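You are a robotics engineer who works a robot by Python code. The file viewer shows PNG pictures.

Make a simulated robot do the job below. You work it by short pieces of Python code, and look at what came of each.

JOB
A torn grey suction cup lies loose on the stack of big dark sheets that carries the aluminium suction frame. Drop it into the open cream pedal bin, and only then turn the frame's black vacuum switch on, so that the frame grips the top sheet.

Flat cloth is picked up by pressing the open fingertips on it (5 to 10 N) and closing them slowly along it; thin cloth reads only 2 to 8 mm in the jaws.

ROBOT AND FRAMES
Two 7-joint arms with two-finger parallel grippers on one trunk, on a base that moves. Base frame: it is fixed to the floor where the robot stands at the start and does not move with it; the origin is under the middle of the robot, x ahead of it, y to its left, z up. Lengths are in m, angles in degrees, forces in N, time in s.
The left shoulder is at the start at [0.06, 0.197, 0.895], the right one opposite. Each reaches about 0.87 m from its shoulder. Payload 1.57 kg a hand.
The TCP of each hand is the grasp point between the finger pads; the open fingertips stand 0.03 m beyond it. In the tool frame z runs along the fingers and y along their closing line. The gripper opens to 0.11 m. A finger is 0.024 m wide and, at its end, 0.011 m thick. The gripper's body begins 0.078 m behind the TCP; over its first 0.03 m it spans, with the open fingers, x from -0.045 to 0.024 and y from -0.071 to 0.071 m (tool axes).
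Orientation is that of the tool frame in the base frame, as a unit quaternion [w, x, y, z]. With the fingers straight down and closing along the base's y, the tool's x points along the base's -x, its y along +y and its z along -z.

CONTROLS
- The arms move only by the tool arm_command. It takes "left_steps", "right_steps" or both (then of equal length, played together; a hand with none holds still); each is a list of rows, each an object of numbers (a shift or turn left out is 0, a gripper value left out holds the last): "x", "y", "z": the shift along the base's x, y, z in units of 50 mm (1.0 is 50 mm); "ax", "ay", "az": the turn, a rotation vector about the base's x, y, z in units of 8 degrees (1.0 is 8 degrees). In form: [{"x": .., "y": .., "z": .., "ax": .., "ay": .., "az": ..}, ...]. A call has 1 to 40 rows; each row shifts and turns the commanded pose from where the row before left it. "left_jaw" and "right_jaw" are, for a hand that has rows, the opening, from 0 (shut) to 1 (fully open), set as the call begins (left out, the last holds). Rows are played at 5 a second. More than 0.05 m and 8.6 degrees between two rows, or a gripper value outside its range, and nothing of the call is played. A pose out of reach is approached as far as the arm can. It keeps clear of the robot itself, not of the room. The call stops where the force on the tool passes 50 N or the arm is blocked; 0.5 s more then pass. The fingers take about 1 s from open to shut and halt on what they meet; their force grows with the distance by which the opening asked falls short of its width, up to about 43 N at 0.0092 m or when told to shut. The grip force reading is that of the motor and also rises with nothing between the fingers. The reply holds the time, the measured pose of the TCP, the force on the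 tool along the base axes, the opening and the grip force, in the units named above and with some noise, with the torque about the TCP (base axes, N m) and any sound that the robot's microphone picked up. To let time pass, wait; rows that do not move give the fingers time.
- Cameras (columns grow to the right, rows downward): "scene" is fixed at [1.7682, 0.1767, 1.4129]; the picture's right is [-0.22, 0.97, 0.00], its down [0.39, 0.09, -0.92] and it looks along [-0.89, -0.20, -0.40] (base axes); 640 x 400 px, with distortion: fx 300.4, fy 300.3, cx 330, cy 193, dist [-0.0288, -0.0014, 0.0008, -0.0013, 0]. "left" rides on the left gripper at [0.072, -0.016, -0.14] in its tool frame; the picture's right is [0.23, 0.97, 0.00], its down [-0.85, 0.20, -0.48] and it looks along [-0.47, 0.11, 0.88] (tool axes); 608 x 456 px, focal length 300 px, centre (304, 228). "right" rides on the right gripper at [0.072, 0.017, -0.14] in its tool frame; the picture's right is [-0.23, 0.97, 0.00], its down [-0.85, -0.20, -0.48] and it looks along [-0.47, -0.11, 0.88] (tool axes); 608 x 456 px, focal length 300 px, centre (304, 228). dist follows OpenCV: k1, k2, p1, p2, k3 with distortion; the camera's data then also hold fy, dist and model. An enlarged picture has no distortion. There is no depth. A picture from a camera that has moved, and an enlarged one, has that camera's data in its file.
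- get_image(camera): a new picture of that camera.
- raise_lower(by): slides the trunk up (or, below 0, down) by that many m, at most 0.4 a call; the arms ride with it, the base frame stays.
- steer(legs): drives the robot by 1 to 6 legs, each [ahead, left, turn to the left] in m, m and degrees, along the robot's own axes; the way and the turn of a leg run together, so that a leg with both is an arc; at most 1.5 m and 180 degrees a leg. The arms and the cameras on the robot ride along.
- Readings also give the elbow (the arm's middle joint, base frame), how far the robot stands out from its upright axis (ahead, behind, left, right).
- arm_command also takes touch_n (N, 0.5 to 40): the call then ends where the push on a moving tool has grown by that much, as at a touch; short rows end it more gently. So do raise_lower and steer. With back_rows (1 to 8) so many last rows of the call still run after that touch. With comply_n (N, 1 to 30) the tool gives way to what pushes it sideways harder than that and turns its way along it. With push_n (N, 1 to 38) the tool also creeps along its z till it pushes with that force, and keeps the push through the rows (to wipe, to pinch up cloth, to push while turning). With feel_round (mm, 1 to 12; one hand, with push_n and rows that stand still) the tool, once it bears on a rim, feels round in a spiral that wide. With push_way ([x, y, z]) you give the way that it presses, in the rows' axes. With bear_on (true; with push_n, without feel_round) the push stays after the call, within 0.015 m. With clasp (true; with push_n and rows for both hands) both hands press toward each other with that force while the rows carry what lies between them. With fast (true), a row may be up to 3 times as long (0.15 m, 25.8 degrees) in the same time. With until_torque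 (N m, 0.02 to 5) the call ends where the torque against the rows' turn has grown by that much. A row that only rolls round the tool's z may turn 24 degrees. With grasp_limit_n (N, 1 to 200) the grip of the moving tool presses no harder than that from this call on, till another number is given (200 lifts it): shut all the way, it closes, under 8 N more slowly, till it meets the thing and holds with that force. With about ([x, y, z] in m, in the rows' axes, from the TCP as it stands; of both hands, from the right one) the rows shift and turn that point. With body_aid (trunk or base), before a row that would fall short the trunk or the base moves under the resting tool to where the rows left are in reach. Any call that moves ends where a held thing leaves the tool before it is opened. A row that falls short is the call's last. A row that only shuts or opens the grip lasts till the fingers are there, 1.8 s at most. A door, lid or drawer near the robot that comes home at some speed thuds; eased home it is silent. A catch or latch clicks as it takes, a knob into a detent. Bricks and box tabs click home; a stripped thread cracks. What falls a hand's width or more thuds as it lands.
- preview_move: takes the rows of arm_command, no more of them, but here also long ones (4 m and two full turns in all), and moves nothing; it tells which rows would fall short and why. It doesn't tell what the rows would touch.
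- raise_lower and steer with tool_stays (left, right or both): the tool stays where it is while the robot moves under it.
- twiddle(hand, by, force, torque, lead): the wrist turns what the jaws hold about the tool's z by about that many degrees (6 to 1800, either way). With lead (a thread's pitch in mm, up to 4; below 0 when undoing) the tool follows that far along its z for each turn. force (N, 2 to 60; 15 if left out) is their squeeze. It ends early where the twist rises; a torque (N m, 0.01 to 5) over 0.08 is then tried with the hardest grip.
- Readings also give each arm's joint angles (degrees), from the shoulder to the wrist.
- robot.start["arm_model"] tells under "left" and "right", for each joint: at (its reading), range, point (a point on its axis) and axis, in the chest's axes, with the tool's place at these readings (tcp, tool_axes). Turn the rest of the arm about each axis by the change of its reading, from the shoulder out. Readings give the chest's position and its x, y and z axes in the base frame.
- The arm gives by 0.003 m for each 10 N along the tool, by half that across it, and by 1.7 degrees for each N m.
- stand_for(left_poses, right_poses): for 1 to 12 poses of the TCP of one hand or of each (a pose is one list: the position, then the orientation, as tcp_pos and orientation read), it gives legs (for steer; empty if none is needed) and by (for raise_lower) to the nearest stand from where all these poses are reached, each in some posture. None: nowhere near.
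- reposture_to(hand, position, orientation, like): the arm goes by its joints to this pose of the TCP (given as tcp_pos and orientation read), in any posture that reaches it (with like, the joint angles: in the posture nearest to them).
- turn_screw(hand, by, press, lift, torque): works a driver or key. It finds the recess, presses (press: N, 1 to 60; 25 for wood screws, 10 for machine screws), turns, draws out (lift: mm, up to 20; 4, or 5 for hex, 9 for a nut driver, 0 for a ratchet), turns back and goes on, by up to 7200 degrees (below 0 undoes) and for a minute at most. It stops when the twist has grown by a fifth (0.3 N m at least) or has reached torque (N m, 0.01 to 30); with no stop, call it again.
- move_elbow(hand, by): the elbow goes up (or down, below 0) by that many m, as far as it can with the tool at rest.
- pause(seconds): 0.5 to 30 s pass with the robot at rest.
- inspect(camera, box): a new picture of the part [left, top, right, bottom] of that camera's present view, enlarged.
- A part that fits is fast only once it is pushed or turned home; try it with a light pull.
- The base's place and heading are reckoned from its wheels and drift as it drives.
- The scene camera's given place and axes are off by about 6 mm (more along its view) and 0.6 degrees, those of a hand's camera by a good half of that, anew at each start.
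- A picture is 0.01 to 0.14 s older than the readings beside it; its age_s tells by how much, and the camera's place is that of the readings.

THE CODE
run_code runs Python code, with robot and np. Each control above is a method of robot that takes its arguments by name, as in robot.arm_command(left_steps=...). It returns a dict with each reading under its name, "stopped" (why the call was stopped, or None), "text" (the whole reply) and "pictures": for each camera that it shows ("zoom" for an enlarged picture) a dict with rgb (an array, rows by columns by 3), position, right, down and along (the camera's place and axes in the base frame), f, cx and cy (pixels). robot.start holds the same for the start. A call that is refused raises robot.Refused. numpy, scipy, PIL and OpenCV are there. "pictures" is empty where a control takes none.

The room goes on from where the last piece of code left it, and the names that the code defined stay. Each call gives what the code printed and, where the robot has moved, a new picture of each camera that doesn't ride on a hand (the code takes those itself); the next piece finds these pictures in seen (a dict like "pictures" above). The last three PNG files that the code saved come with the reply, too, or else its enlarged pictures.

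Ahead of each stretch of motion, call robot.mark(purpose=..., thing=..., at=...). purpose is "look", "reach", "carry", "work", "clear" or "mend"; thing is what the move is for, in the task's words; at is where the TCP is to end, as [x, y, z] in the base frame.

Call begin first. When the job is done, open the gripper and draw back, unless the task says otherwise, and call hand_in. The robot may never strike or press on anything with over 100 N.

Request:
begin()

```text
The code runs in /workdir/runs/start0.
t: 0.0
left_tcp_pos: [0.343, 0.4099, 0.9208]
left_orientation: [-0.001, 0.0, 1.0, 0.001]
left_force: [0.8, 1.1, 0.0]
left_torque: [0.02, 0.02, -0.01]
left_grip_width: 0.1099
left_grip_force: 0.0
left_joint angles: [30.5, 1.5, -6.6, 102.3, 0.2, 76.2, -37.1]
left_elbow: [0.0945, 0.2234, 1.204]
right_tcp_pos: [0.3805, -0.0268, 0.8461]
right_orientation: [-0.001, 0.0, 1.0, -0.001]
right_force: [-0.3, -0.6, -0.2]
right_torque: [0.03, 0.0, -0.01]
right_grip_width: 0.11
right_grip_force: 0.0
right_joint angles: [-24.6, 6.2, 3.6, 110.8, -0.4, 63.1, 28.3]
right_elbow: [0.1224, -0.1683, 1.2011]
trunk travel left (down, up): [-0.39, 0.6]
robot x, y, heading: [0.0021, 0.0002, 0.0]
stands out: [0.431, 0.319, 0.481, 0.294]
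chest position: [0.0022, 0.0014, 0.8944]
chest axes: [[1.0, 0.0, -0.0014], [0.0, 1.0, -0.0011], [0.0014, 0.0011, 1.0]]
at 0 s; pictures: scene
```

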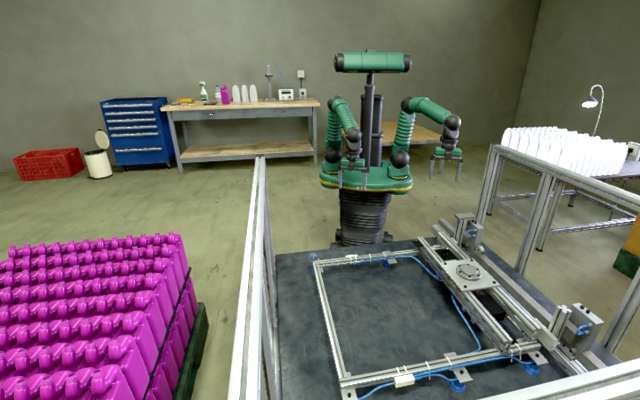

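```python
from PIL import Image
print(robot.start.keys())
for k,v in robot.start.items():
    if k not in('pictures',): print(k, v)
def save(p,name,scale=1):
    im=Image.fromarray(np.asarray(p['rgb']).astype(np.uint8))
    if scale!=1: im=im.resize((int(im.width*scale),int(im.height*scale)),Image.LANCZOS)
    im.save(name)
r=robot.get_image(camera='scene'); S0=r['pictures']['scene']; save(S0,'scene0.png',2)
print({k:v for k,v in S0.items() if k!='rgb'})
r=robot.get_image(camera='left'); L0=r['pictures']['left']; save(L0,'l0.png',1.5)
r=robot.get_image(camera='right'); R0=r['pictures']['right']; save(R0,'r0.png',1.5)
print({k:v for k,v in R0.items() if k!='rgb'})
```

```text
dict_keys(['stopped', 'text', 't', 'left_tcp_pos', 'left_orientation', 'left_force', 'left_torque', 'left_grip_width', 'left_grip_force', 'left_joint angles', 'left_elbow', 'right_tcp_pos', 'right_orientation', 'right_force', 'right_torque', 'right_grip_width', 'right_grip_force', 'right_joint angles', 'right_elbow', 'trunk travel left (down, up)', 'robot x, y, heading', 'stands out', 'chest position', 'chest axes', 'pictures', 'arm_model'])
stopped None
text t: 0.0
left_tcp_pos: [0.343, 0.4099, 0.9208]
left_orientation: [-0.001, 0.0, 1.0, 0.001]
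left_force: [0.8, 1.1, 0.0]
left_torque: [0.02, 0.02, -0.01]
left_grip_width: 0.1099
left_grip_force: 0.0
left_joint angles: [30.5, 1.5, -6.6, 102.3, 0.2, 76.2, -37.1]
left_elbow: [0.0945, 0.2234, 1.204]
right_tcp_pos: [0.3805, -0.0268, 0.8461]
right_orientation: [-0.001, 0.0, 1.0, -0.001]
right_force: [-0.3, -0.6, -0.2]
right_torque: [0.03, 0.0, -0.01]
right_grip_width: 0.11
right_grip_force: 0.0
right_joint angles: [-24.6, 6.2, 3.6, 110.8, -0.4, 63.1, 28.3]
right_elbow: [0.1224, -0.1683, 1.2011]
trunk travel left (down, up): [-0.39, 0.6]
robot x, y, heading: [0.0021, 0.0002, 0.0]
stands out: [0.431, 0.319, 0.481, 0.294]
chest position: [0.0022, 0.0014, 0.8944]
chest axes: [[1.0, 0.0, -0.0014], [0.0, 1.0, -0.0011], [0.0014, 0.0011, 1.0]]
t 0.0
left_tcp_pos [0.343, 0.4099, 0.9208]
left_orientation [-0.001, 0.0, 1.0, 0.001]
left_force [0.8, 1.1, 0.0]
left_torque [0.02, 0.02, -0.01]
left_grip_width 0.1099
left_grip_force 0.0
left_joint angles [30.5, 1.5, -6.6, 102.3, 0.2, 76.2, -37.1]
left_elbow [0.0945, 0.2234, 1.204]
right_tcp_pos [0.3805, -0.0268, 0.8461]
right_orientation [-0.001, 0.0, 1.0, -0.001]
right_force [-0.3, -0.6, -0.2]
right_torque [0.03, 0.0, -0.01]
right_grip_width 0.11
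right_grip_force 0.0
right_joint angles [-24.6, 6.2, 3.6, 110.8, -0.4, 63.1, 28.3]
right_elbow [0.1224, -0.1683, 1.2011]
trunk travel left (down, up) [-0.39, 0.6]
robot x, y, heading [0.0021, 0.0002, 0.0]
stands out [0.431, 0.319, 0.481, 0.294]
chest position [0.0022, 0.0014, 0.8944]
chest axes [[1.0, 0.0, -0.0014], [0.0, 1.0, -0.0011], [0.0014, 0.0011, 1.0]]
arm_model {'left': {'at': [30.54, 1.47, -6.57, 102.35, 0.18, 76.17, -37.14], 'range': [[-129.0, 129.0], [-18.0, 155.0], [-147.0, 147.0], [2.0, 147.0], [-164.0, 164.0], [-115.0, 115.0], [-172.0, 172.0]], 'point': [[0.0589, 0.1963, -0.0987], [0.0588, 0.1962, 0.0013], [0.0607, 0.1973, 0.0944], [0.0935, 0.2213, 0.3109], [0.1769, 0.2844, 0.322], [0.3398, 0.4078, 0.2721], [0.34, 0.4079, 0.2021]], 'axis': [[-0.0014, -0.0011, 1.0], [-0.5081, 0.8613, 0.0002], [-0.0207, -0.0119, -0.9997], [-0.6032, 0.7975, 0.003], [-0.7744, -0.5866, 0.2369], [-0.6038, 0.7971, 0.0], [-0.0018, -0.0013, 1.0]], 'slides': [False, False, False, False, False, False, False], 'tcp': [0.3403, 0.4081, 0.0291], 'tool_axes': [[-1.0, -0.0001, -0.0018], [-0.0001, 1.0, 0.0013], [0.0018, 0.0013, -1.0]]}, 'right': {'at': [-24.56, 6.15, 3.56, 110.78, -0.44, 63.06, 28.3], 'range': [[-129.0, 129.0], [-18.0, 155.0], [-147.0, 147.0], [2.0, 147.0], [-164.0, 164.0], [-115.0, 115.0], [-172.0, 172.0]], 'point': [[0.0589, -0.1981, -0.0992], [0.0588, -0.1982, 0.0008], [0.0677, -0.1941, 0.0935], [0.1197, -0.168, 0.306], [0.2118, -0.1188, 0.293], [0.3771, -0.0297, 0.1981], [0.3772, -0.0297, 0.1281]], 'axis': [[0.0014, 0.0011, -1.0], [-0.4157, 0.9095, 0.0004], [0.0961, 0.0435, 0.9944], [-0.4711, 0.8821, 0.007], [0.7857, 0.4232, -0.4512], [-0.4741, 0.8805, 0.0001], [0.0018, 0.0011, -1.0]], 'slides': [False, False, False, False, False, False, False], 'tcp': [0.3775, -0.0295,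 -0.0449], 'tool_axes': [[-1.0, -0.0001, -0.0018], [-0.0001, 1.0, 0.0011], [0.0018, 0.0011, -1.0]]}}
{'position': array([1.7682, 0.1767, 1.4129]), 'right': array([-0.2238,  0.9746,  0.    ]), 'down': array([ 0.3925,  0.0901, -0.9153]), 'along': array([-0.8921, -0.2049, -0.4027]), 'f': 300.4, 'cx': 330.0, 'cy': 193.0, 'fy': 300.3, 'dist': array([-0.0288, -0.0014,  0.0008, -0.0013,  0.    ]), 'model': 'radial', 'age_s': 0.047}
{'position': array([ 0.3097, -0.0105,  0.9877]), 'right': array([ 0.227 ,  0.9739, -0.0011]), 'down': array([ 0.8549, -0.1987,  0.4793]), 'along': array([ 0.4665, -0.1098, -0.8776]), 'f': 299.8, 'cx': 304.0, 'cy': 228.0, 'age_s': 0.028}
at 0 s; pictures: scene0.png, l0.png, r0.png
```

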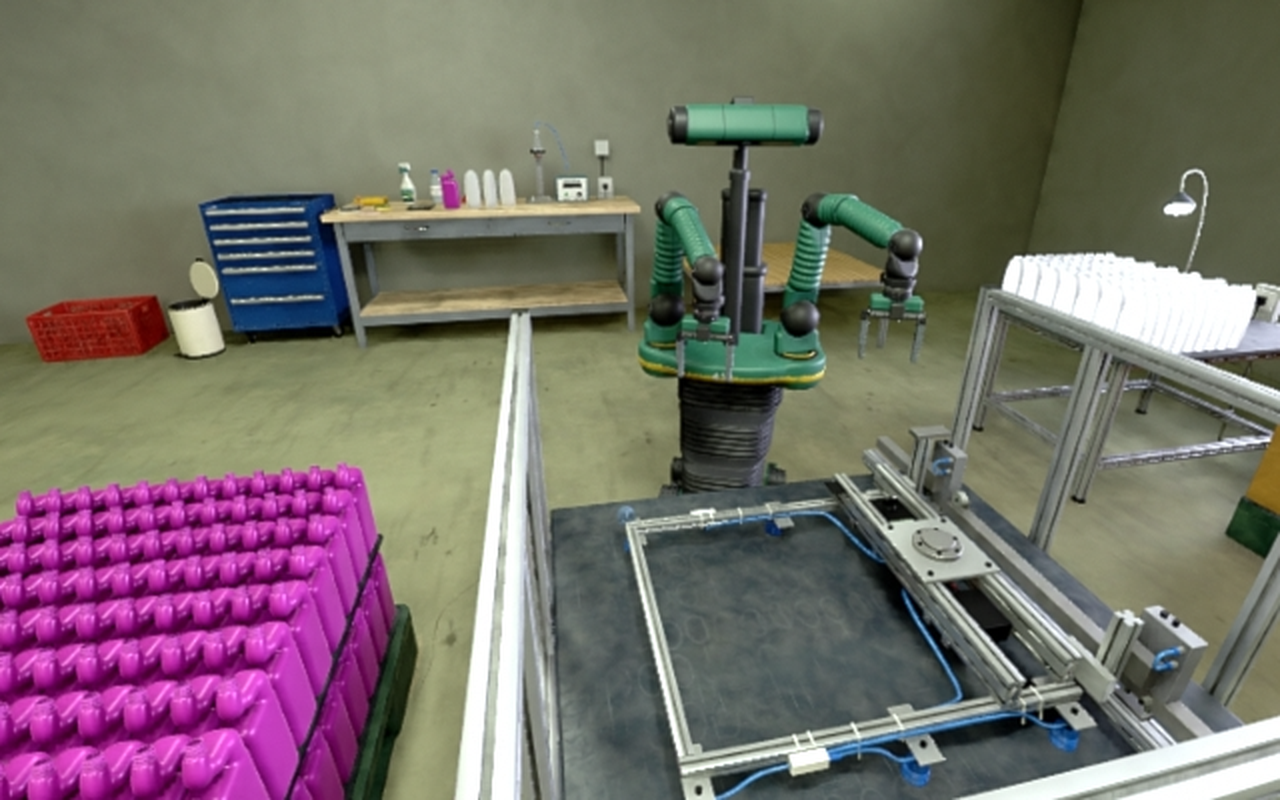

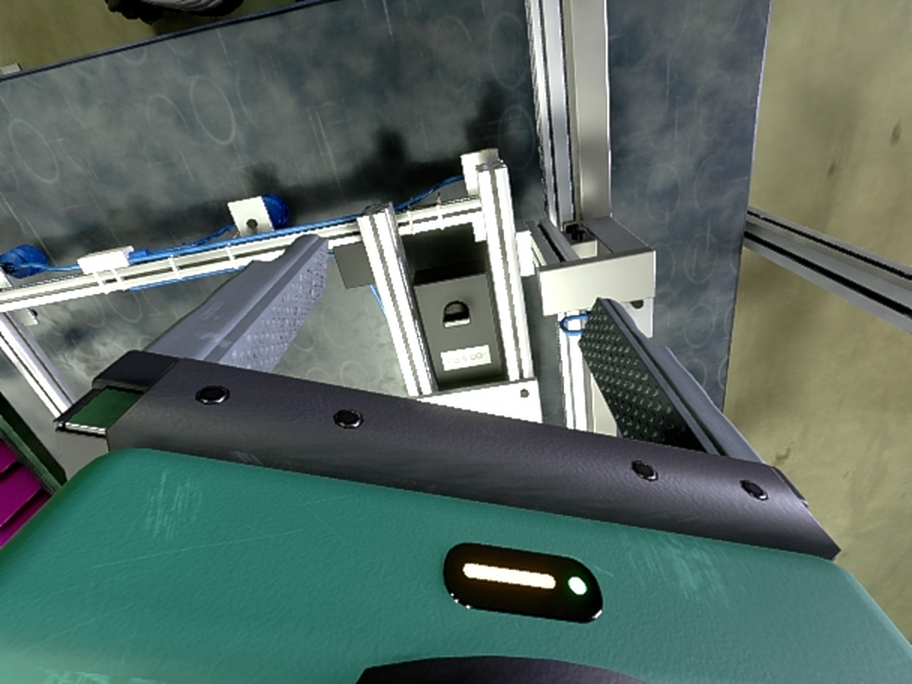

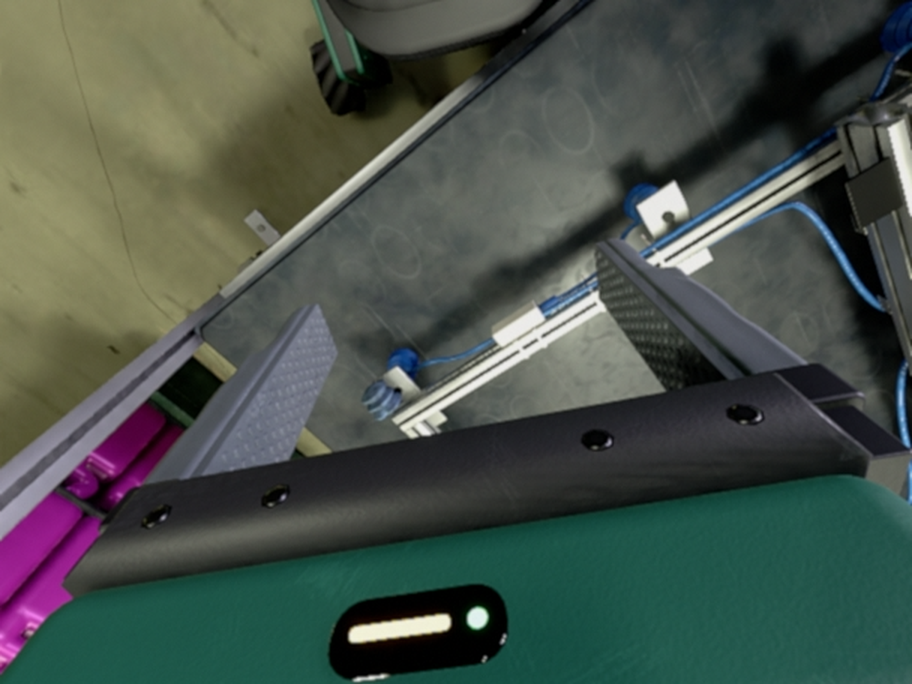

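```python
def zoom(cam,box,name):
    r=robot.inspect(camera=cam,box=box); p=r['pictures']['zoom']; save(p,name); return p
Z1=zoom('scene',[280,230,380,292],'z1.png')
Z2=zoom('right',[200,210,320,300],'z2.png')
Z3=zoom('left',[240,140,400,260],'z3.png')
print(Z1['rgb'].shape,{k:v for k,v in Z1.items() if k!='rgb'})
```

```text
(397, 640, 3) {'position': array([1.7682, 0.1767, 1.4129]), 'right': array([-0.2238,  0.9746,  0.    ]), 'down': array([ 0.3925,  0.0901, -0.9153]), 'along': array([-0.8921, -0.2049, -0.4027]), 'f': 1910.3, 'cx': 319.3, 'cy': -235.5, 'age_s': 0.047}
at 0 s; pictures: z1.png, z2.png, z3.png
```

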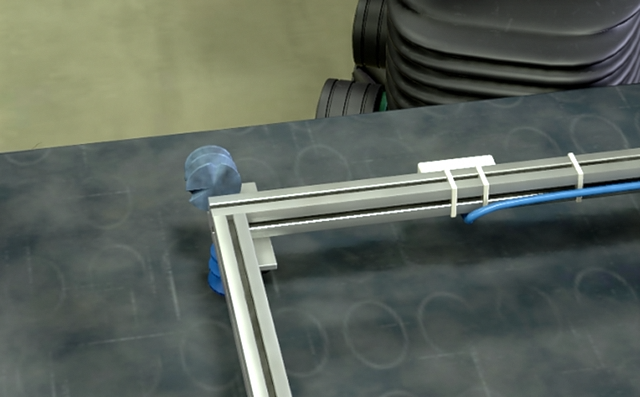

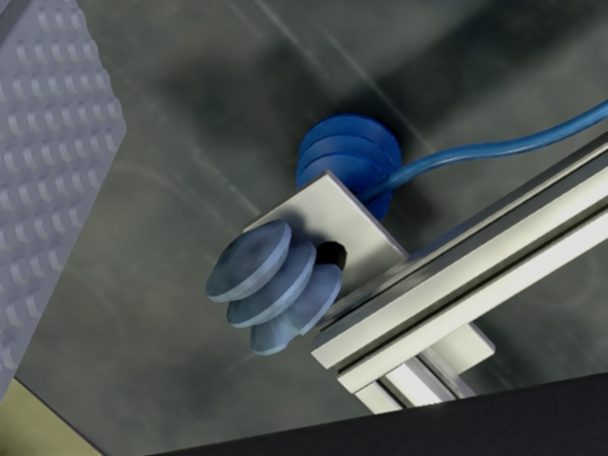

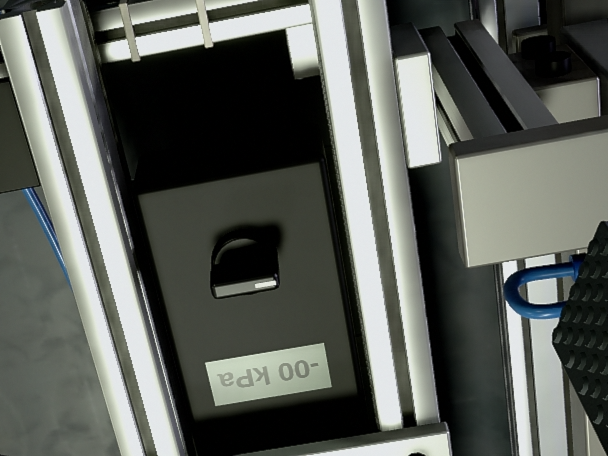

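```python
import cv2
def ray(p,u,v):
    f=p['f']; fy=p.get('fy',f)
    if 'dist' in p and p.get('dist') is not None:
        K=np.array([[f,0,p['cx']],[0,fy,p['cy']],[0,0,1.]])
        x,y=cv2.undistortPoints(np.array([[[u,v]]],float),K,np.array(p['dist'],float))[0,0]
    else:
        x=(u-p['cx'])/f; y=(v-p['cy'])/fy
    d=np.array(p['right'])*x+np.array(p['down'])*y+np.array(p['along'])
    return np.array(p['position'],float), d/np.linalg.norm(d)
def tri(*obs):
    A=np.zeros((3,3)); b=np.zeros(3); rs=[]
    for p,u,v in obs:
        o,d=ray(p,u,v); M=np.eye(3)-np.outer(d,d); A+=M; b+=M@o; rs.append((o,M))
    X=np.linalg.solve(A,b)
    return X,[float(np.linalg.norm(M@(X-o))) for o,M in rs]
def onz(p,u,v,z):
    o,d=ray(p,u,v); return o+d*(z-o[2])/d[2]
def proj(p,X):
    d=np.array(X,float)-np.array(p['position']); x=d@p['right']/(d@p['along']); y=d@p['down']/(d@p['along'])
    if p.get('dist') is not None:
        k1,k2,p1,p2,k3=p['dist']; r2=x*x+y*y; s=1+k1*r2+k2*r2*r2
        x,y=x*s+2*p1*x*y+p2*(r2+2*x*x), y*s+p1*(r2+2*y*y)+2*p2*x*y
    return np.array([p['cx']+p['f']*x,p['cy']+p.get('fy',p['f'])*y])
np.set_printoptions(precision=4,suppress=True)
print('cup',tri((Z1,212,178),(Z2,272,285)))
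print('rail end',tri((Z1,211,200),(Z2,313,350)))
print('bracket corner',tri((Z1,256,183),(Z2,328,171)))
print('sheet corner',tri((S0,276,255),(R0,133,221)))
print('bin foot',onz(S0,101,177,0))
Z4=zoom('scene',[60,115,160,190],'z4.png')
Z5=zoom('scene',[400,200,520,290],'z5.png')
Z6=zoom('scene',[260,220,640,400],'z6.png')
```

```text
cup (array([ 0.6073, -0.175 ,  0.5354]), [0.0008978543287992554, 0.0008978543287993281])
rail end (array([ 0.6372, -0.1677,  0.538 ]), [0.0013961435294705732, 0.0013961435294704394])
bracket corner (array([ 0.5775, -0.1479,  0.5137]), [0.00040087433698135505, 0.00040087433698129076])
sheet corner (array([ 0.5044, -0.4162,  0.4423]), [4.794219539694456e-05, 4.794219539698555e-05])
bin foot [-1.1977 -3.6851  0.    ]
at 0 s; pictures: z4.png, z5.png, z6.png
```

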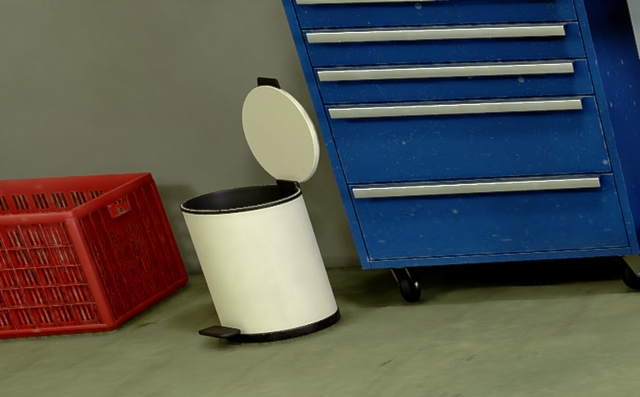

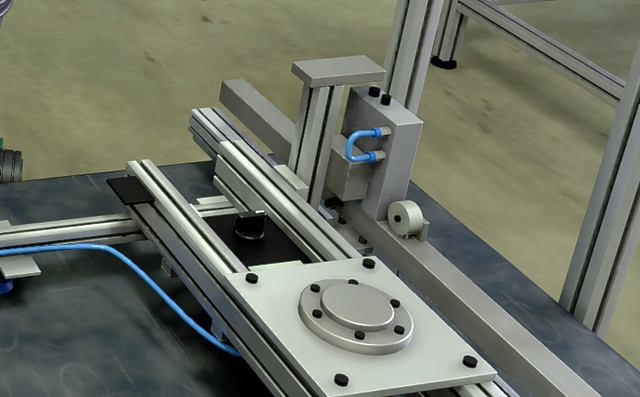

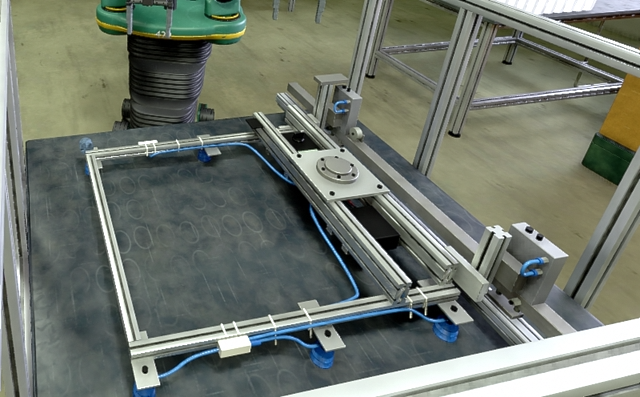

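```python
Z7=zoom('scene',[298,247,330,273],'z7.png')
Z8=zoom('right',[232,238,292,288],'z8.png')
print(proj(L0,[0.607,-0.175,0.535]))
Z9=zoom('left',[0,130,120,240],'z9.png')
for z in (Z7,Z8): print(z['rgb'].shape,z['f'],z['cx'],z['cy'])
```

```text
[-35.5506 186.1132]
(397, 640, 3) 4301.3 549.0 -761.7
(456, 608, 3) 2734.1 687.0 -91.2
at 0 s; pictures: z7.png, z8.png, z9.png
```

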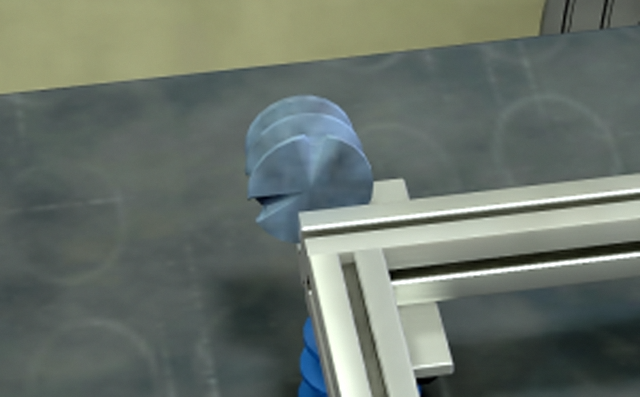

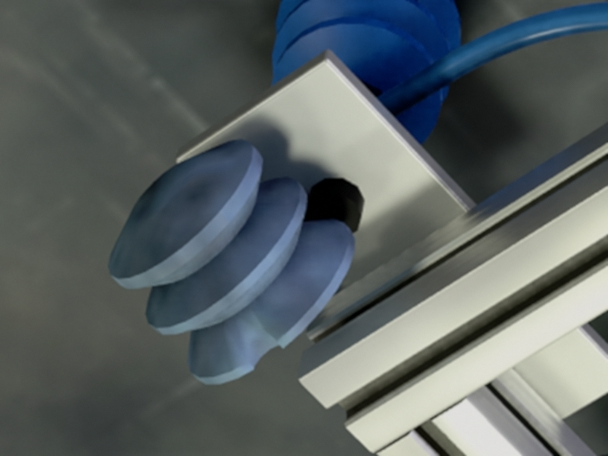

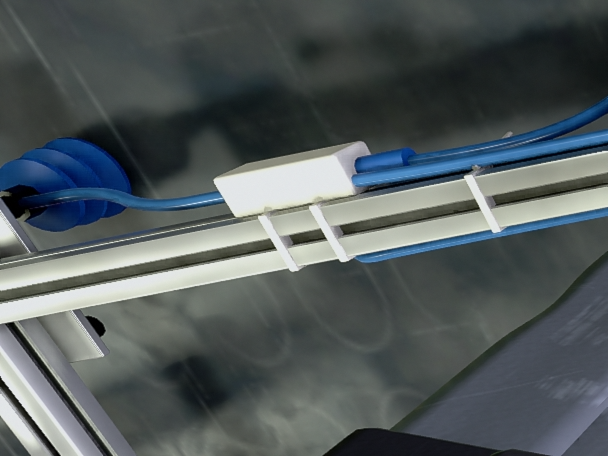

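```python
print('d3',tri((Z7,311,187),(Z8,272,301)))
print('d2',tri((Z7,305,165),(Z8,226,254)))
print('d1',tri((Z7,300,143),(Z8,185,213)))
print('bracket c',tri((Z7,404,180),(Z8,328,50)))
print('rail end a',tri((Z7,299,212),(Z8,299,378)))
for z,pts in ((0.5137,[(328,50),(178,159),(472,207),(310,335),(335,205)]),(0.535,[(113,272),(255,148),(150,320),(300,185),(195,375),(350,228)])):
    for u,v in pts: print(z,(u,v),onz(Z8,u,v,z))
# heading of sheet edge
a=onz(R0,133,221,0.442); b=onz(R0,395,0,0.442); print(a,b,np.degrees(np.arctan2(*(b-a)[1::-1])))
a=onz(S0,276,255,0.442); b=onz(S0,420,239.5,0.442); print(a,b,np.degrees(np.arctan2(*(b-a)[1::-1])))
print('switch',tri((Z5,251,214),(Z3,245,288)))
print('fence top near', ray(S0,260,157))
Z10=zoom('scene',[240,140,340,300],'z10.png')
Z11=zoom('scene',[430,240,470,270],'z11.png')
Z12=zoom('left',[275,185,335,255],'z12.png')
```

```text
d3 (array([ 0.6189, -0.1698,  0.5369]), [0.00022100478080688555, 0.0002210047808067969])
d2 (array([ 0.6061, -0.1756,  0.5359]), [0.00029454422824029563, 0.00029454422824035955])
d1 (array([ 0.5946, -0.1806,  0.5361]), [0.0002100623144676882, 0.0002100623144675304])
bracket c (array([ 0.5771, -0.1484,  0.5134]), [3.392662595698867e-05, 3.3926625956973416e-05])
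rail end a (array([ 0.6368, -0.1689,  0.5398]), [0.0004141609272135349, 0.0004141609272135311])
0.5137 (328, 50) [ 0.577  -0.1483  0.5137]
0.5137 (178, 159) [ 0.5954 -0.1864  0.5137]
0.5137 (472, 207) [ 0.621  -0.13    0.5137]
0.5137 (310, 335) [ 0.6454 -0.1729  0.5137]
0.5137 (335, 205) [ 0.6139 -0.1579  0.5137]
0.535 (113, 272) [ 0.6059 -0.2     0.535 ]
0.535 (255, 148) [ 0.5836 -0.1628  0.535 ]
0.535 (150, 320) [ 0.6192 -0.1966  0.535 ]
0.535 (300, 185) [ 0.5941 -0.1567  0.535 ]
0.535 (195, 375) [ 0.6348 -0.192   0.535 ]
0.535 (350, 228) [ 0.6064 -0.1499  0.535 ]
[ 0.5045 -0.4164  0.442 ] [0.2593 0.1375 0.442 ] 113.87889969162593
[ 0.5039 -0.4165  0.442 ] [0.1673 0.3591 0.442 ] 113.46359244458459
switch (array([0.4911, 0.4436, 0.6023]), [0.0016225707051802116, 0.0016225707051801068])
fence top near (array([1.7682, 0.1767, 1.4129]), array([-0.858 , -0.4286, -0.2832]))
at 0 s; pictures: z10.png, z11.png, z12.png
```

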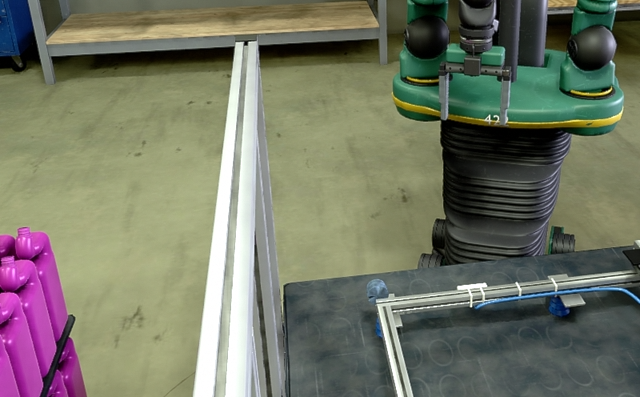

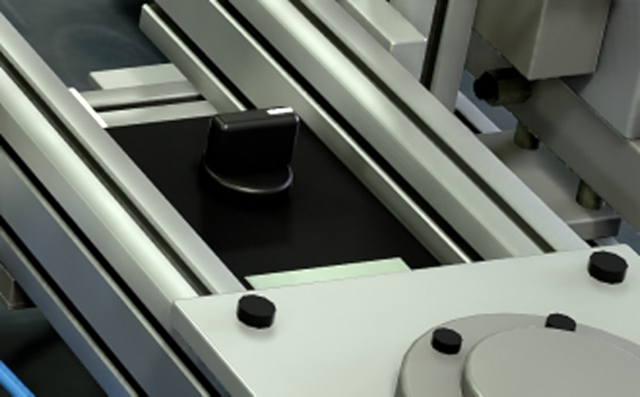

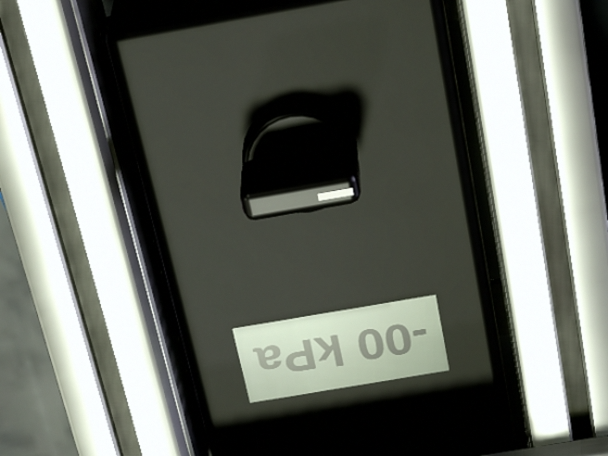

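```python
from scipy.spatial.transform import Rotation as Rot, Slerp
from scipy.interpolate import CubicSpline
def q2R(q): return Rot.from_quat([q[1],q[2],q[3],q[0]])
def R2q(R): x,y,z,w=R.as_quat(); return [float(w),float(x),float(y),float(z)]
DOWN=q2R([0,0,1,0])
def yawR(d): return Rot.from_euler('z',d,degrees=True)*DOWN
last=dict(robot.start)
def mkrows(p0,R0_,p1,R1,ctrl=(),v=0.035,w=6.5,nmin=2):
    P=np.array([p0,*ctrl,p1],float)
    def bez(s):
        Q=P.copy()
        while len(Q)>1: Q=(1-s)*Q[:-1]+s*Q[1:]
        return Q[0]
    ss=np.linspace(0,1,201); pts=np.array([bez(s) for s in ss]); L=np.r_[0,np.cumsum(np.linalg.norm(np.diff(pts,axis=0),axis=1))]
    rv=(R1*R0_.inv()).as_rotvec(degrees=True)
    n=int(max(nmin,np.ceil(1.5*L[-1]/v),np.ceil(1.5*np.linalg.norm(rv)/w)))
    t=np.linspace(0,1,n+1); s=3*t**2-2*t**3
    X=np.array([[np.interp(a*L[-1],L,pts[:,k]) for k in range(3)] for a in s]) if L[-1]>1e-6 else np.tile(P[0],(n+1,1))
    rows=[]
    for i in range(n):
        d=(X[i+1]-X[i])/0.05; a=rv*(s[i+1]-s[i])/8
        rows.append(dict(x=float(d[0]),y=float(d[1]),z=float(d[2]),ax=float(a[0]),ay=float(a[1]),az=float(a[2])))
    return rows
def rows_to(hand,p1,R1=None,**k):
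    p0=np.array(last[hand+'_tcp_pos']); R0_=q2R(last[hand+'_orientation'])
    return mkrows(p0,R0_,p1,R1 if R1 is not None else R0_,**k)
def upd(r,show=True):
    last.update({k:v for k,v in r.items() if k!='pictures'})
    if show: print(r['text'])
    return r
rows=rows_to('right',[0.606,-0.1756,0.625],yawR(24),ctrl=[[0.60,-0.172,0.78]])
print(len(rows)); print(robot.preview_move(right_steps=rows+[dict(z=-0.75)]*2)['text'])
```

```text
17
every row is in reach
at 0 s; pictures: scene
```

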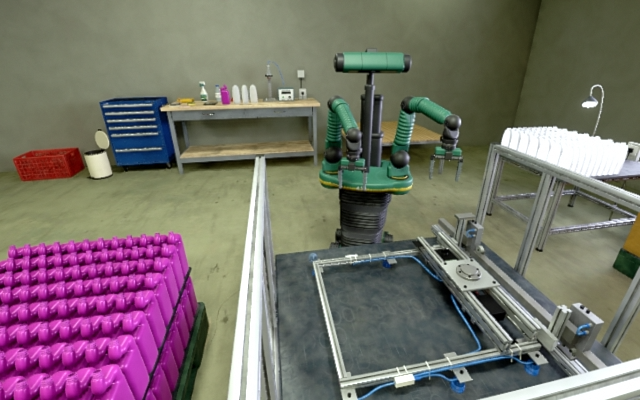

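```python
robot.mark(purpose='reach',thing='torn grey suction cup',at=[0.606,-0.1756,0.555])
r=upd(robot.arm_command(right_steps=rows,right_jaw=0.75))
print(r['pictures'].keys())
R1p=robot.get_image(camera='right')['pictures']['right']; save(R1p,'r1.png',1.5)
c=proj(R1p,[0.606,-0.1756,0.536]); print(c)
Z13=zoom('right',[int(c[0]-80),int(c[1]-60),int(c[0]+80),int(c[1]+60)],'z13.png')
Z14=zoom('scene',[275,215,355,275],'z14.png')
```

```text
t: 4.5
left_tcp_pos: [0.3432, 0.4094, 0.9213]
left_orientation: [-0.001, 0.0, 1.0, 0.0]
left_force: [0.5, -0.6, 0.7]
left_torque: [0.0, 0.0, -0.01]
left_grip_width: 0.1099
left_grip_force: 0.0
left_joint angles: [30.6, 1.4, -6.6, 102.3, 0.2, 76.3, -37.2]
left_elbow: [0.0936, 0.2219, 1.2034]
right_tcp_pos: [0.6054, -0.1763, 0.6278]
right_orientation: [0.0, -0.206, 0.979, 0.003]
right_force: [0.1, -0.1, -0.3]
right_torque: [0.01, -0.01, 0.02]
right_grip_width: 0.083
right_grip_force: 0.1
right_joint angles: [-0.9, 56.5, 1.7, 71.8, -1.3, 51.5, -21.0]
right_elbow: [0.3389, -0.1894, 1.0344]
right joints allow a turn about the tool's z of: [220.0, -180.0]
trunk travel left (down, up): [-0.39, 0.6]
robot x, y, heading: [0.0021, 0.0002, 0.0]
stands out: [0.653, 0.319, 0.481, 0.294]
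chest position: [0.0022, -0.0, 0.8943]
chest axes: [[1.0, 0.0, -0.0022], [0.0, 1.0, -0.0007], [0.0022, 0.0007, 1.0]]
dict_keys([])
[304.8387 167.9347]
at 5 s; pictures: scene, r1.png, z13.png, z14.png
```

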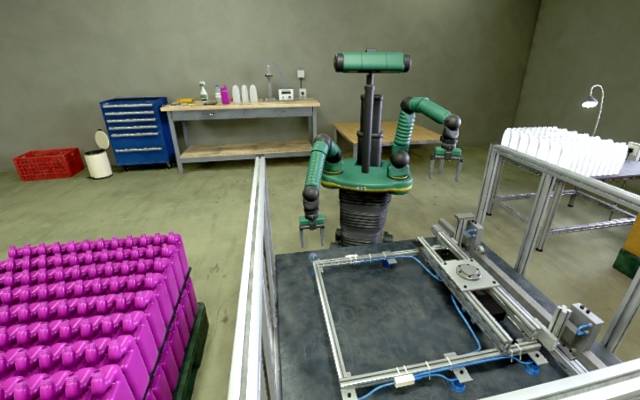

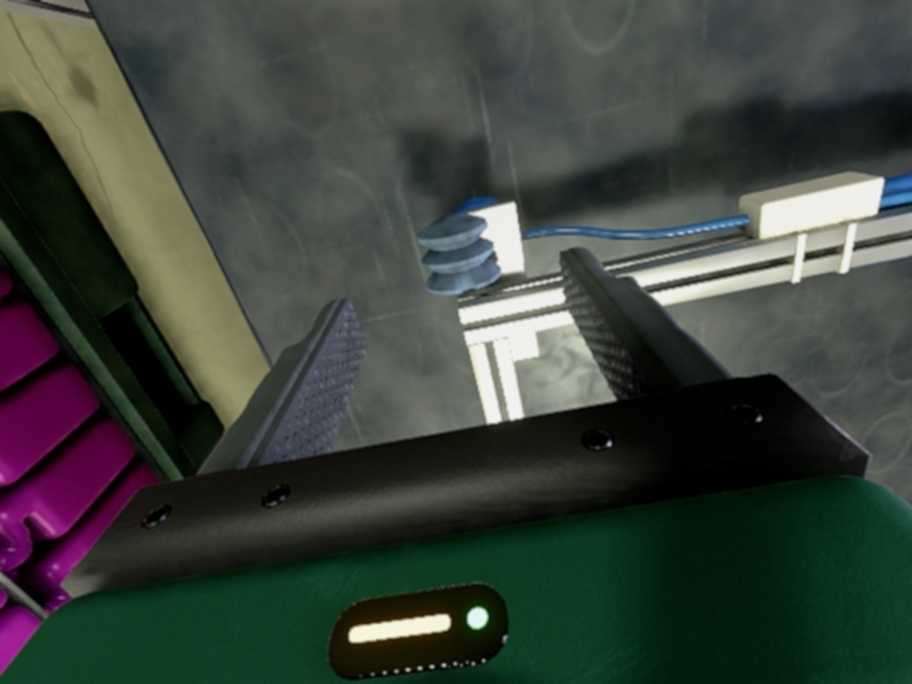

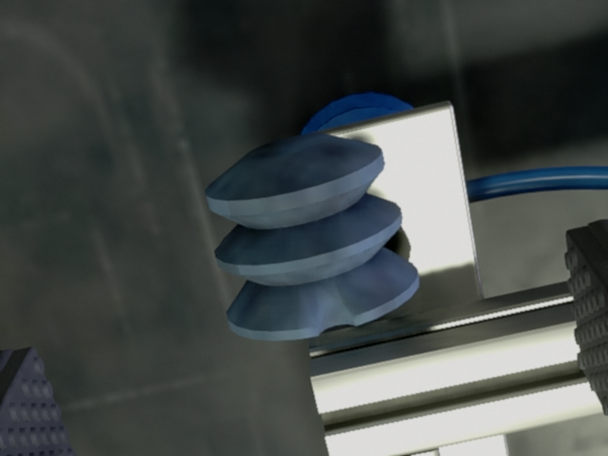

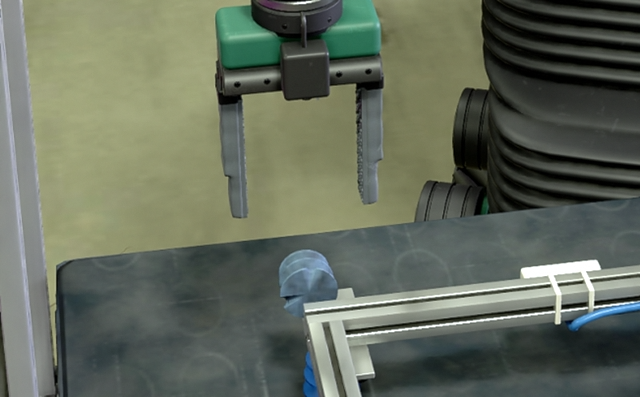

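```python
th=np.radians(23.7); U=np.array([np.cos(th),np.sin(th),0]); V=np.array([-np.sin(th),np.cos(th),0])
def uv(X): return np.array([X@U,X@V,X[2]])
for n,a,b,c in (('d1',(295,180),(185,213),(300,143)),('d2',(308,237),(226,254),(305,165)),('d3',(323,299),(272,301),(311,187)),('bc',(451,101),(328,50),(404,180)),('rail',(310,378),(299,378),(299,212))):
    X,e=tri((Z13,*a),(Z8,*b)); X2,e2=tri((Z13,*a),(Z8,*b),(Z7,*c)); print(n,uv(X),np.round(e,4),uv(X2),np.round(e2,4))
for p in ((206,200),(384,158),(215,257),(402,215),(227,320),(419,278)): print(uv(onz(Z13,*p,0.536)))
T=np.array(last['right_tcp_pos']); Rm=q2R(last['right_orientation']).as_matrix(); print('tcp',uv(T))
for s in (-1,1):
    for xx in (-0.012,0.012):
        X=T+Rm@np.array([xx,s*0.0415,0.03]); print(s,xx,proj(Z14,X),proj(R1p,X)*1.5)
```

```text
d1 [ 0.4725 -0.4045  0.536 ] [0.0006 0.0006] [ 0.4724 -0.4044  0.5363] [0.0006 0.0006 0.0001]
d2 [ 0.4849 -0.4046  0.5361] [0.0006 0.0006] [ 0.4849 -0.4044  0.5362] [0.0005 0.0006 0.0002]
d3 [ 0.4989 -0.4044  0.5369] [0.0005 0.0005] [ 0.4988 -0.4043  0.5371] [0.0005 0.0005 0.0002]
bc [ 0.4698 -0.3685  0.5119] [0.0004 0.0004] [ 0.4693 -0.3682  0.5135] [0.0006 0.0005 0.0003]
rail [ 0.5153 -0.411   0.5401] [0.0003 0.0003] [ 0.5154 -0.4108  0.5399] [0.0003 0.0004 0.0005]
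[ 0.4729 -0.4233  0.536 ]
[ 0.4728 -0.3856  0.536 ]
[ 0.4852 -0.4247  0.536 ]
[ 0.4853 -0.3842  0.536 ]
[ 0.4997 -0.4259  0.536 ]
[ 0.4998 -0.3832  0.536 ]
tcp [ 0.4835 -0.4048  0.6278]
-1 -0.012 [248.2129 225.9651] [370.759 340.936]
-1 0.012 [244.5657 207.3998] [352.2695 290.9404]
1 -0.012 [362.5024 213.0245] [561.3988 301.1464]
1 0.012 [357.1956 194.8306] [554.1849 245.9876]
at 5 s; pictures: none, as the robot has not moved
```

```python
G=0.486*U-0.4042*V+np.array([0,0,0.553])
robot.mark(purpose='reach',thing='torn grey suction cup',at=G.tolist())
r=upd(robot.arm_command(right_steps=rows_to('right',G,yawR(23.7),v=0.02)))
R2p=robot.get_image(camera='right')['pictures']['right']; save(R2p,'r2.png',1.5)
Z15=zoom('scene',[285,230,345,275],'z15.png')
print(uv(np.array(last['right_tcp_pos'])))
```

```text
t: 6.0
left_tcp_pos: [0.3435, 0.4089, 0.9203]
left_orientation: [-0.001, 0.0, 1.0, 0.0]
left_force: [0.3, -0.1, -0.1]
left_torque: [0.02, 0.03, 0.03]
left_grip_width: 0.1099
left_grip_force: 0.1
left_joint angles: [30.6, 1.4, -6.6, 102.4, 0.2, 76.3, -37.2]
left_elbow: [0.0936, 0.2219, 1.2034]
right_tcp_pos: [0.6062, -0.1749, 0.5523]
right_orientation: [0.0, -0.209, 0.978, -0.001]
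right_force: [0.1, 0.3, -0.1]
right_torque: [-0.01, -0.01, -0.02]
right_grip_width: 0.083
right_grip_force: 0.1
right_joint angles: [-1.6, 66.1, 1.4, 68.1, -2.0, 45.8, -20.7]
right_elbow: [0.3566, -0.19, 0.9881]
right joints allow a turn about the tool's z of: [220.0, -180.0]
trunk travel left (down, up): [-0.39, 0.6]
robot x, y, heading: [0.0021, 0.0002, 0.0]
stands out: [0.654, 0.319, 0.481, 0.294]
chest position: [0.0023, -0.0, 0.8943]
chest axes: [[1.0, 0.0, -0.0024], [0.0, 1.0, -0.0006], [0.0024, 0.0006, 1.0]]
[ 0.4848 -0.4038  0.5523]
at 6 s; pictures: scene, r2.png, z15.png
```

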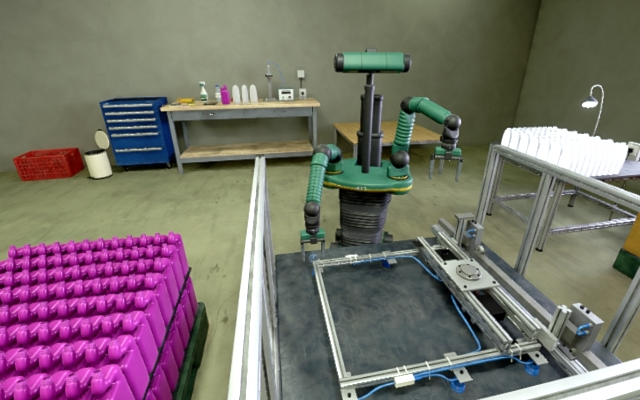

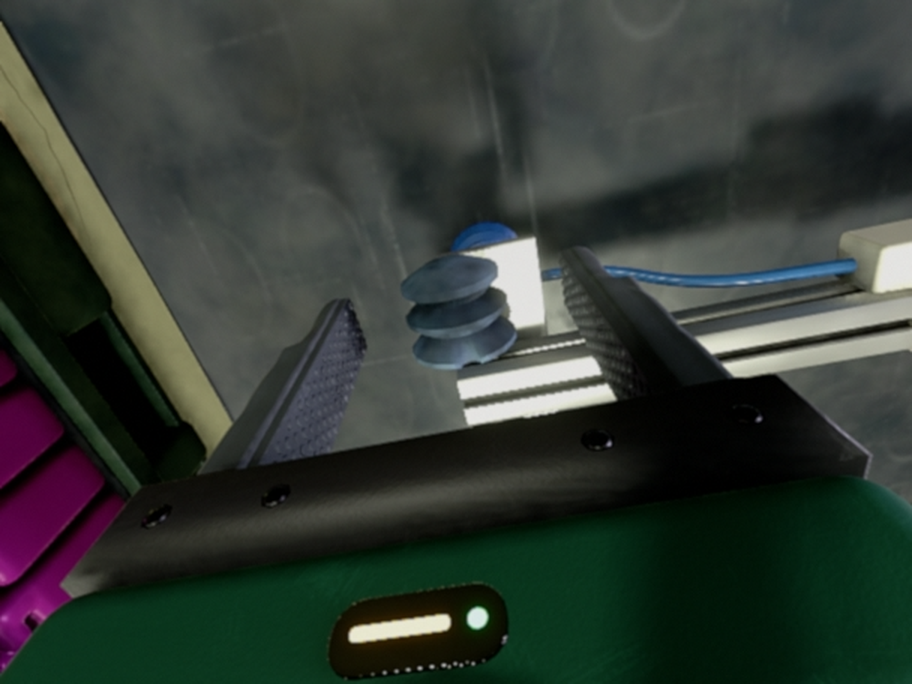

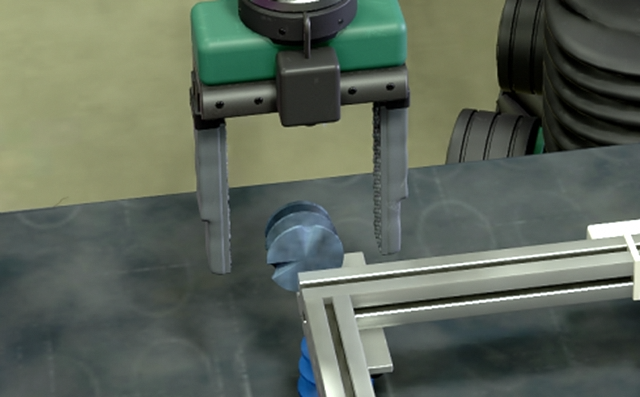

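```python
r=upd(robot.arm_command(right_steps=[{}],right_jaw=0.0,grasp_limit_n=15))
R3p=robot.get_image(camera='right')['pictures']['right']; save(R3p,'r3.png',1.5)
Z15=zoom('scene',[285,230,345,275],'z15.png')
# floor map
for n,p in dict(pallet_far=(204,325),pallet2=(195,385),bench_l=(181,174),bench_r=(316,165),cart_wheel=(125,171),cart_w2=(168,168),crate_r=(73,177),crate_l=(22,181),crate_back=(84,168)).items(): print(n,onz(S0,*p,0),uv(onz(S0,*p,0)))
for p in ((228,340),(285,339),(340,316)): print(onz(Z4,*p,0))
Z16=zoom('scene',[0,90,320,290],'z16.png')
```

```text
t: 9.7
left_tcp_pos: [0.3431, 0.4101, 0.9198]
left_orientation: [-0.001, 0.0, 1.0, 0.0]
left_force: [-0.2, -0.3, -1.0]
left_mean force: [0.0, 0.0, -0.02]
left_torque: [-0.01, 0.0, -0.01]
left_grip_width: 0.1099
left_grip_force: 0.0
left_joint angles: [30.6, 1.4, -6.6, 102.4, 0.2, 76.2, -37.3]
left_elbow: [0.0971, 0.2231, 1.2029]
right_tcp_pos: [0.6066, -0.1749, 0.5527]
right_orientation: [0.002, -0.207, 0.978, -0.001]
right_force: [0.1, -1.4, 0.3]
right_mean force: [-0.14, 0.0, 0.16]
right_torque: [-0.04, 0.01, 0.03]
right_grip_width: 0.0396
right_grip_force: 13.2
right_joint angles: [-1.4, 66.0, 1.5, 68.4, -1.8, 45.2, -20.6]
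right_elbow: [0.3601, -0.1888, 0.9885]
right joints allow a turn about the tool's z of: [220.0, -180.0]
trunk travel left (down, up): [-0.39, 0.6]
robot x, y, heading: [0.0021, 0.0002, 0.0]
stands out: [0.654, 0.319, 0.481, 0.294]
chest position: [0.0023, -0.0, 0.8942]
chest axes: [[1.0, 0.0, -0.0024], [0.0, 1.0, -0.0006], [0.0024, 0.0006, 1.0]]
pallet_far [ 0.6787 -0.8318  0.    ] [ 0.2871 -1.0344  0.    ]
pallet2 [ 1.0101 -0.6605  0.    ] [ 0.6594 -1.0108  0.    ]
bench_l [-1.5381 -2.683   0.    ] [-2.4868 -1.8385  0.    ]
bench_r [-2.3205 -0.9753  0.    ] [-2.5169  0.0397  0.    ]
cart_wheel [-1.4715 -3.5602  0.    ] [-2.7784 -2.6685  0.    ]
cart_w2 [-1.7179 -3.0407  0.    ] [-2.7952 -2.0938  0.    ]
crate_r [-1.1128 -4.075   0.    ] [-2.6569 -3.2841  0.    ]
crate_l [-0.84   -4.6304  0.    ] [-2.6303 -3.9023  0.    ]
crate_back [-1.4495 -4.2868  0.    ] [-3.0504 -3.3426  0.    ]
[-1.1019 -3.7284  0.    ]
[-1.1401 -3.5935  0.    ]
[-1.3114 -3.6058  0.    ]
at 10 s; pictures: scene, r3.png, z15.png, z16.png
```

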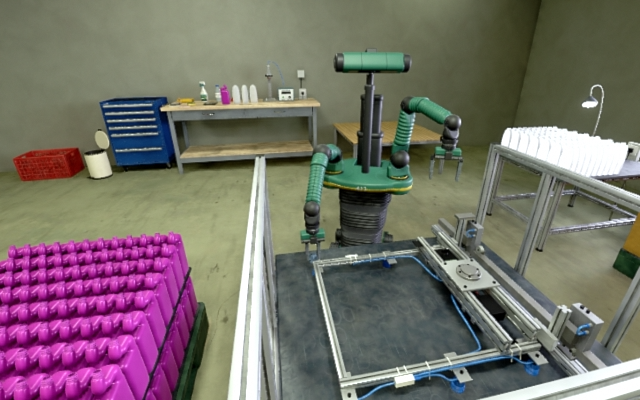

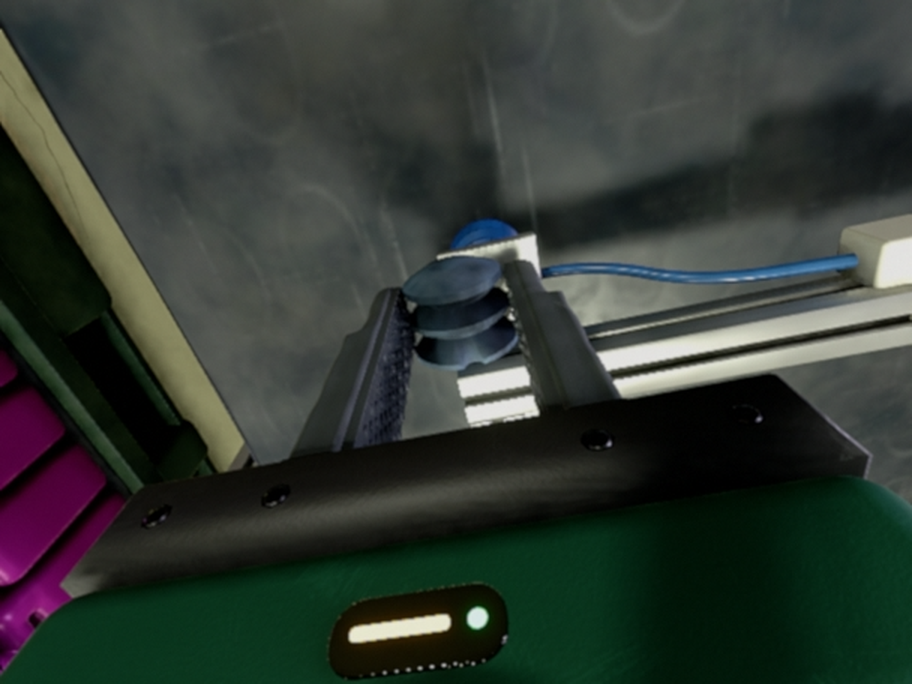

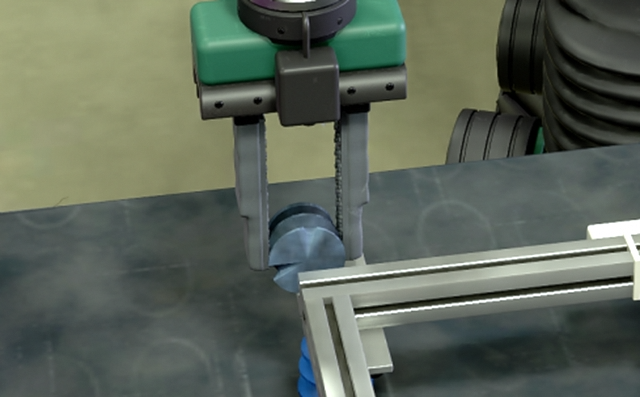

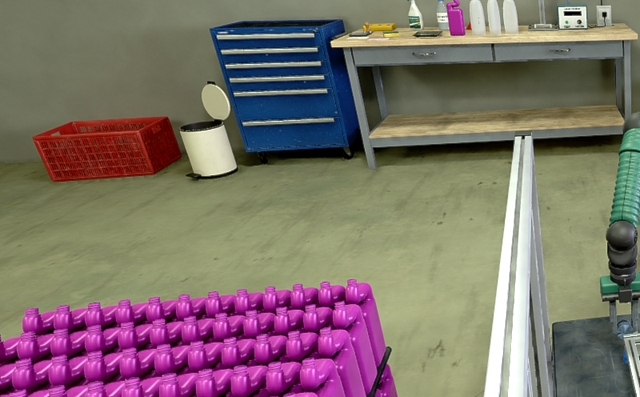

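```python
C=[0.42,-0.18,0.80]
robot.mark(purpose='carry',thing='torn grey suction cup',at=C)
r=upd(robot.arm_command(right_steps=rows_to('right',C,yawR(0),ctrl=[[0.604,-0.176,0.70],[0.58,-0.176,0.78]])))
R4p=robot.get_image(camera='right')['pictures']['right']; save(R4p,'r4.png',1.5)
Z17=zoom('scene',[75,140,125,185],'z17.png')
Z18=zoom('scene',[300,160,440,260],'z18.png')
```

```text
t: 13.2
left_tcp_pos: [0.3429, 0.4101, 0.9198]
left_orientation: [-0.001, 0.0, 1.0, 0.0]
left_force: [0.9, 0.4, 0.6]
left_torque: [-0.02, -0.02, 0.01]
left_grip_width: 0.1099
left_grip_force: 0.0
left_joint angles: [30.6, 1.6, -6.6, 102.3, 0.2, 76.2, -37.2]
left_elbow: [0.0975, 0.2231, 1.2083]
right_tcp_pos: [0.4208, -0.182, 0.8005]
right_orientation: [0.0, 0.0, 1.0, -0.002]
right_force: [-0.4, 0.1, 0.4]
right_torque: [-0.01, -0.02, 0.0]
right_grip_width: 0.0396
right_grip_force: 12.7
right_joint angles: [-5.7, 9.5, -3.5, 115.9, 0.6, 54.5, 1.9]
right_elbow: [0.1465, -0.1907, 1.1947]
right joints allow a turn about the tool's z of: [170.0, -180.0]
trunk travel left (down, up): [-0.39, 0.6]
robot x, y, heading: [0.0021, 0.0002, 0.0]
stands out: [0.465, 0.319, 0.481, 0.294]
chest position: [0.0018, 0.001, 0.8948]
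chest axes: [[1.0, 0.0, -0.0013], [0.0, 1.0, -0.0007], [0.0013, 0.0007, 1.0]]
at 13 s; pictures: scene, r4.png, z17.png, z18.png
```

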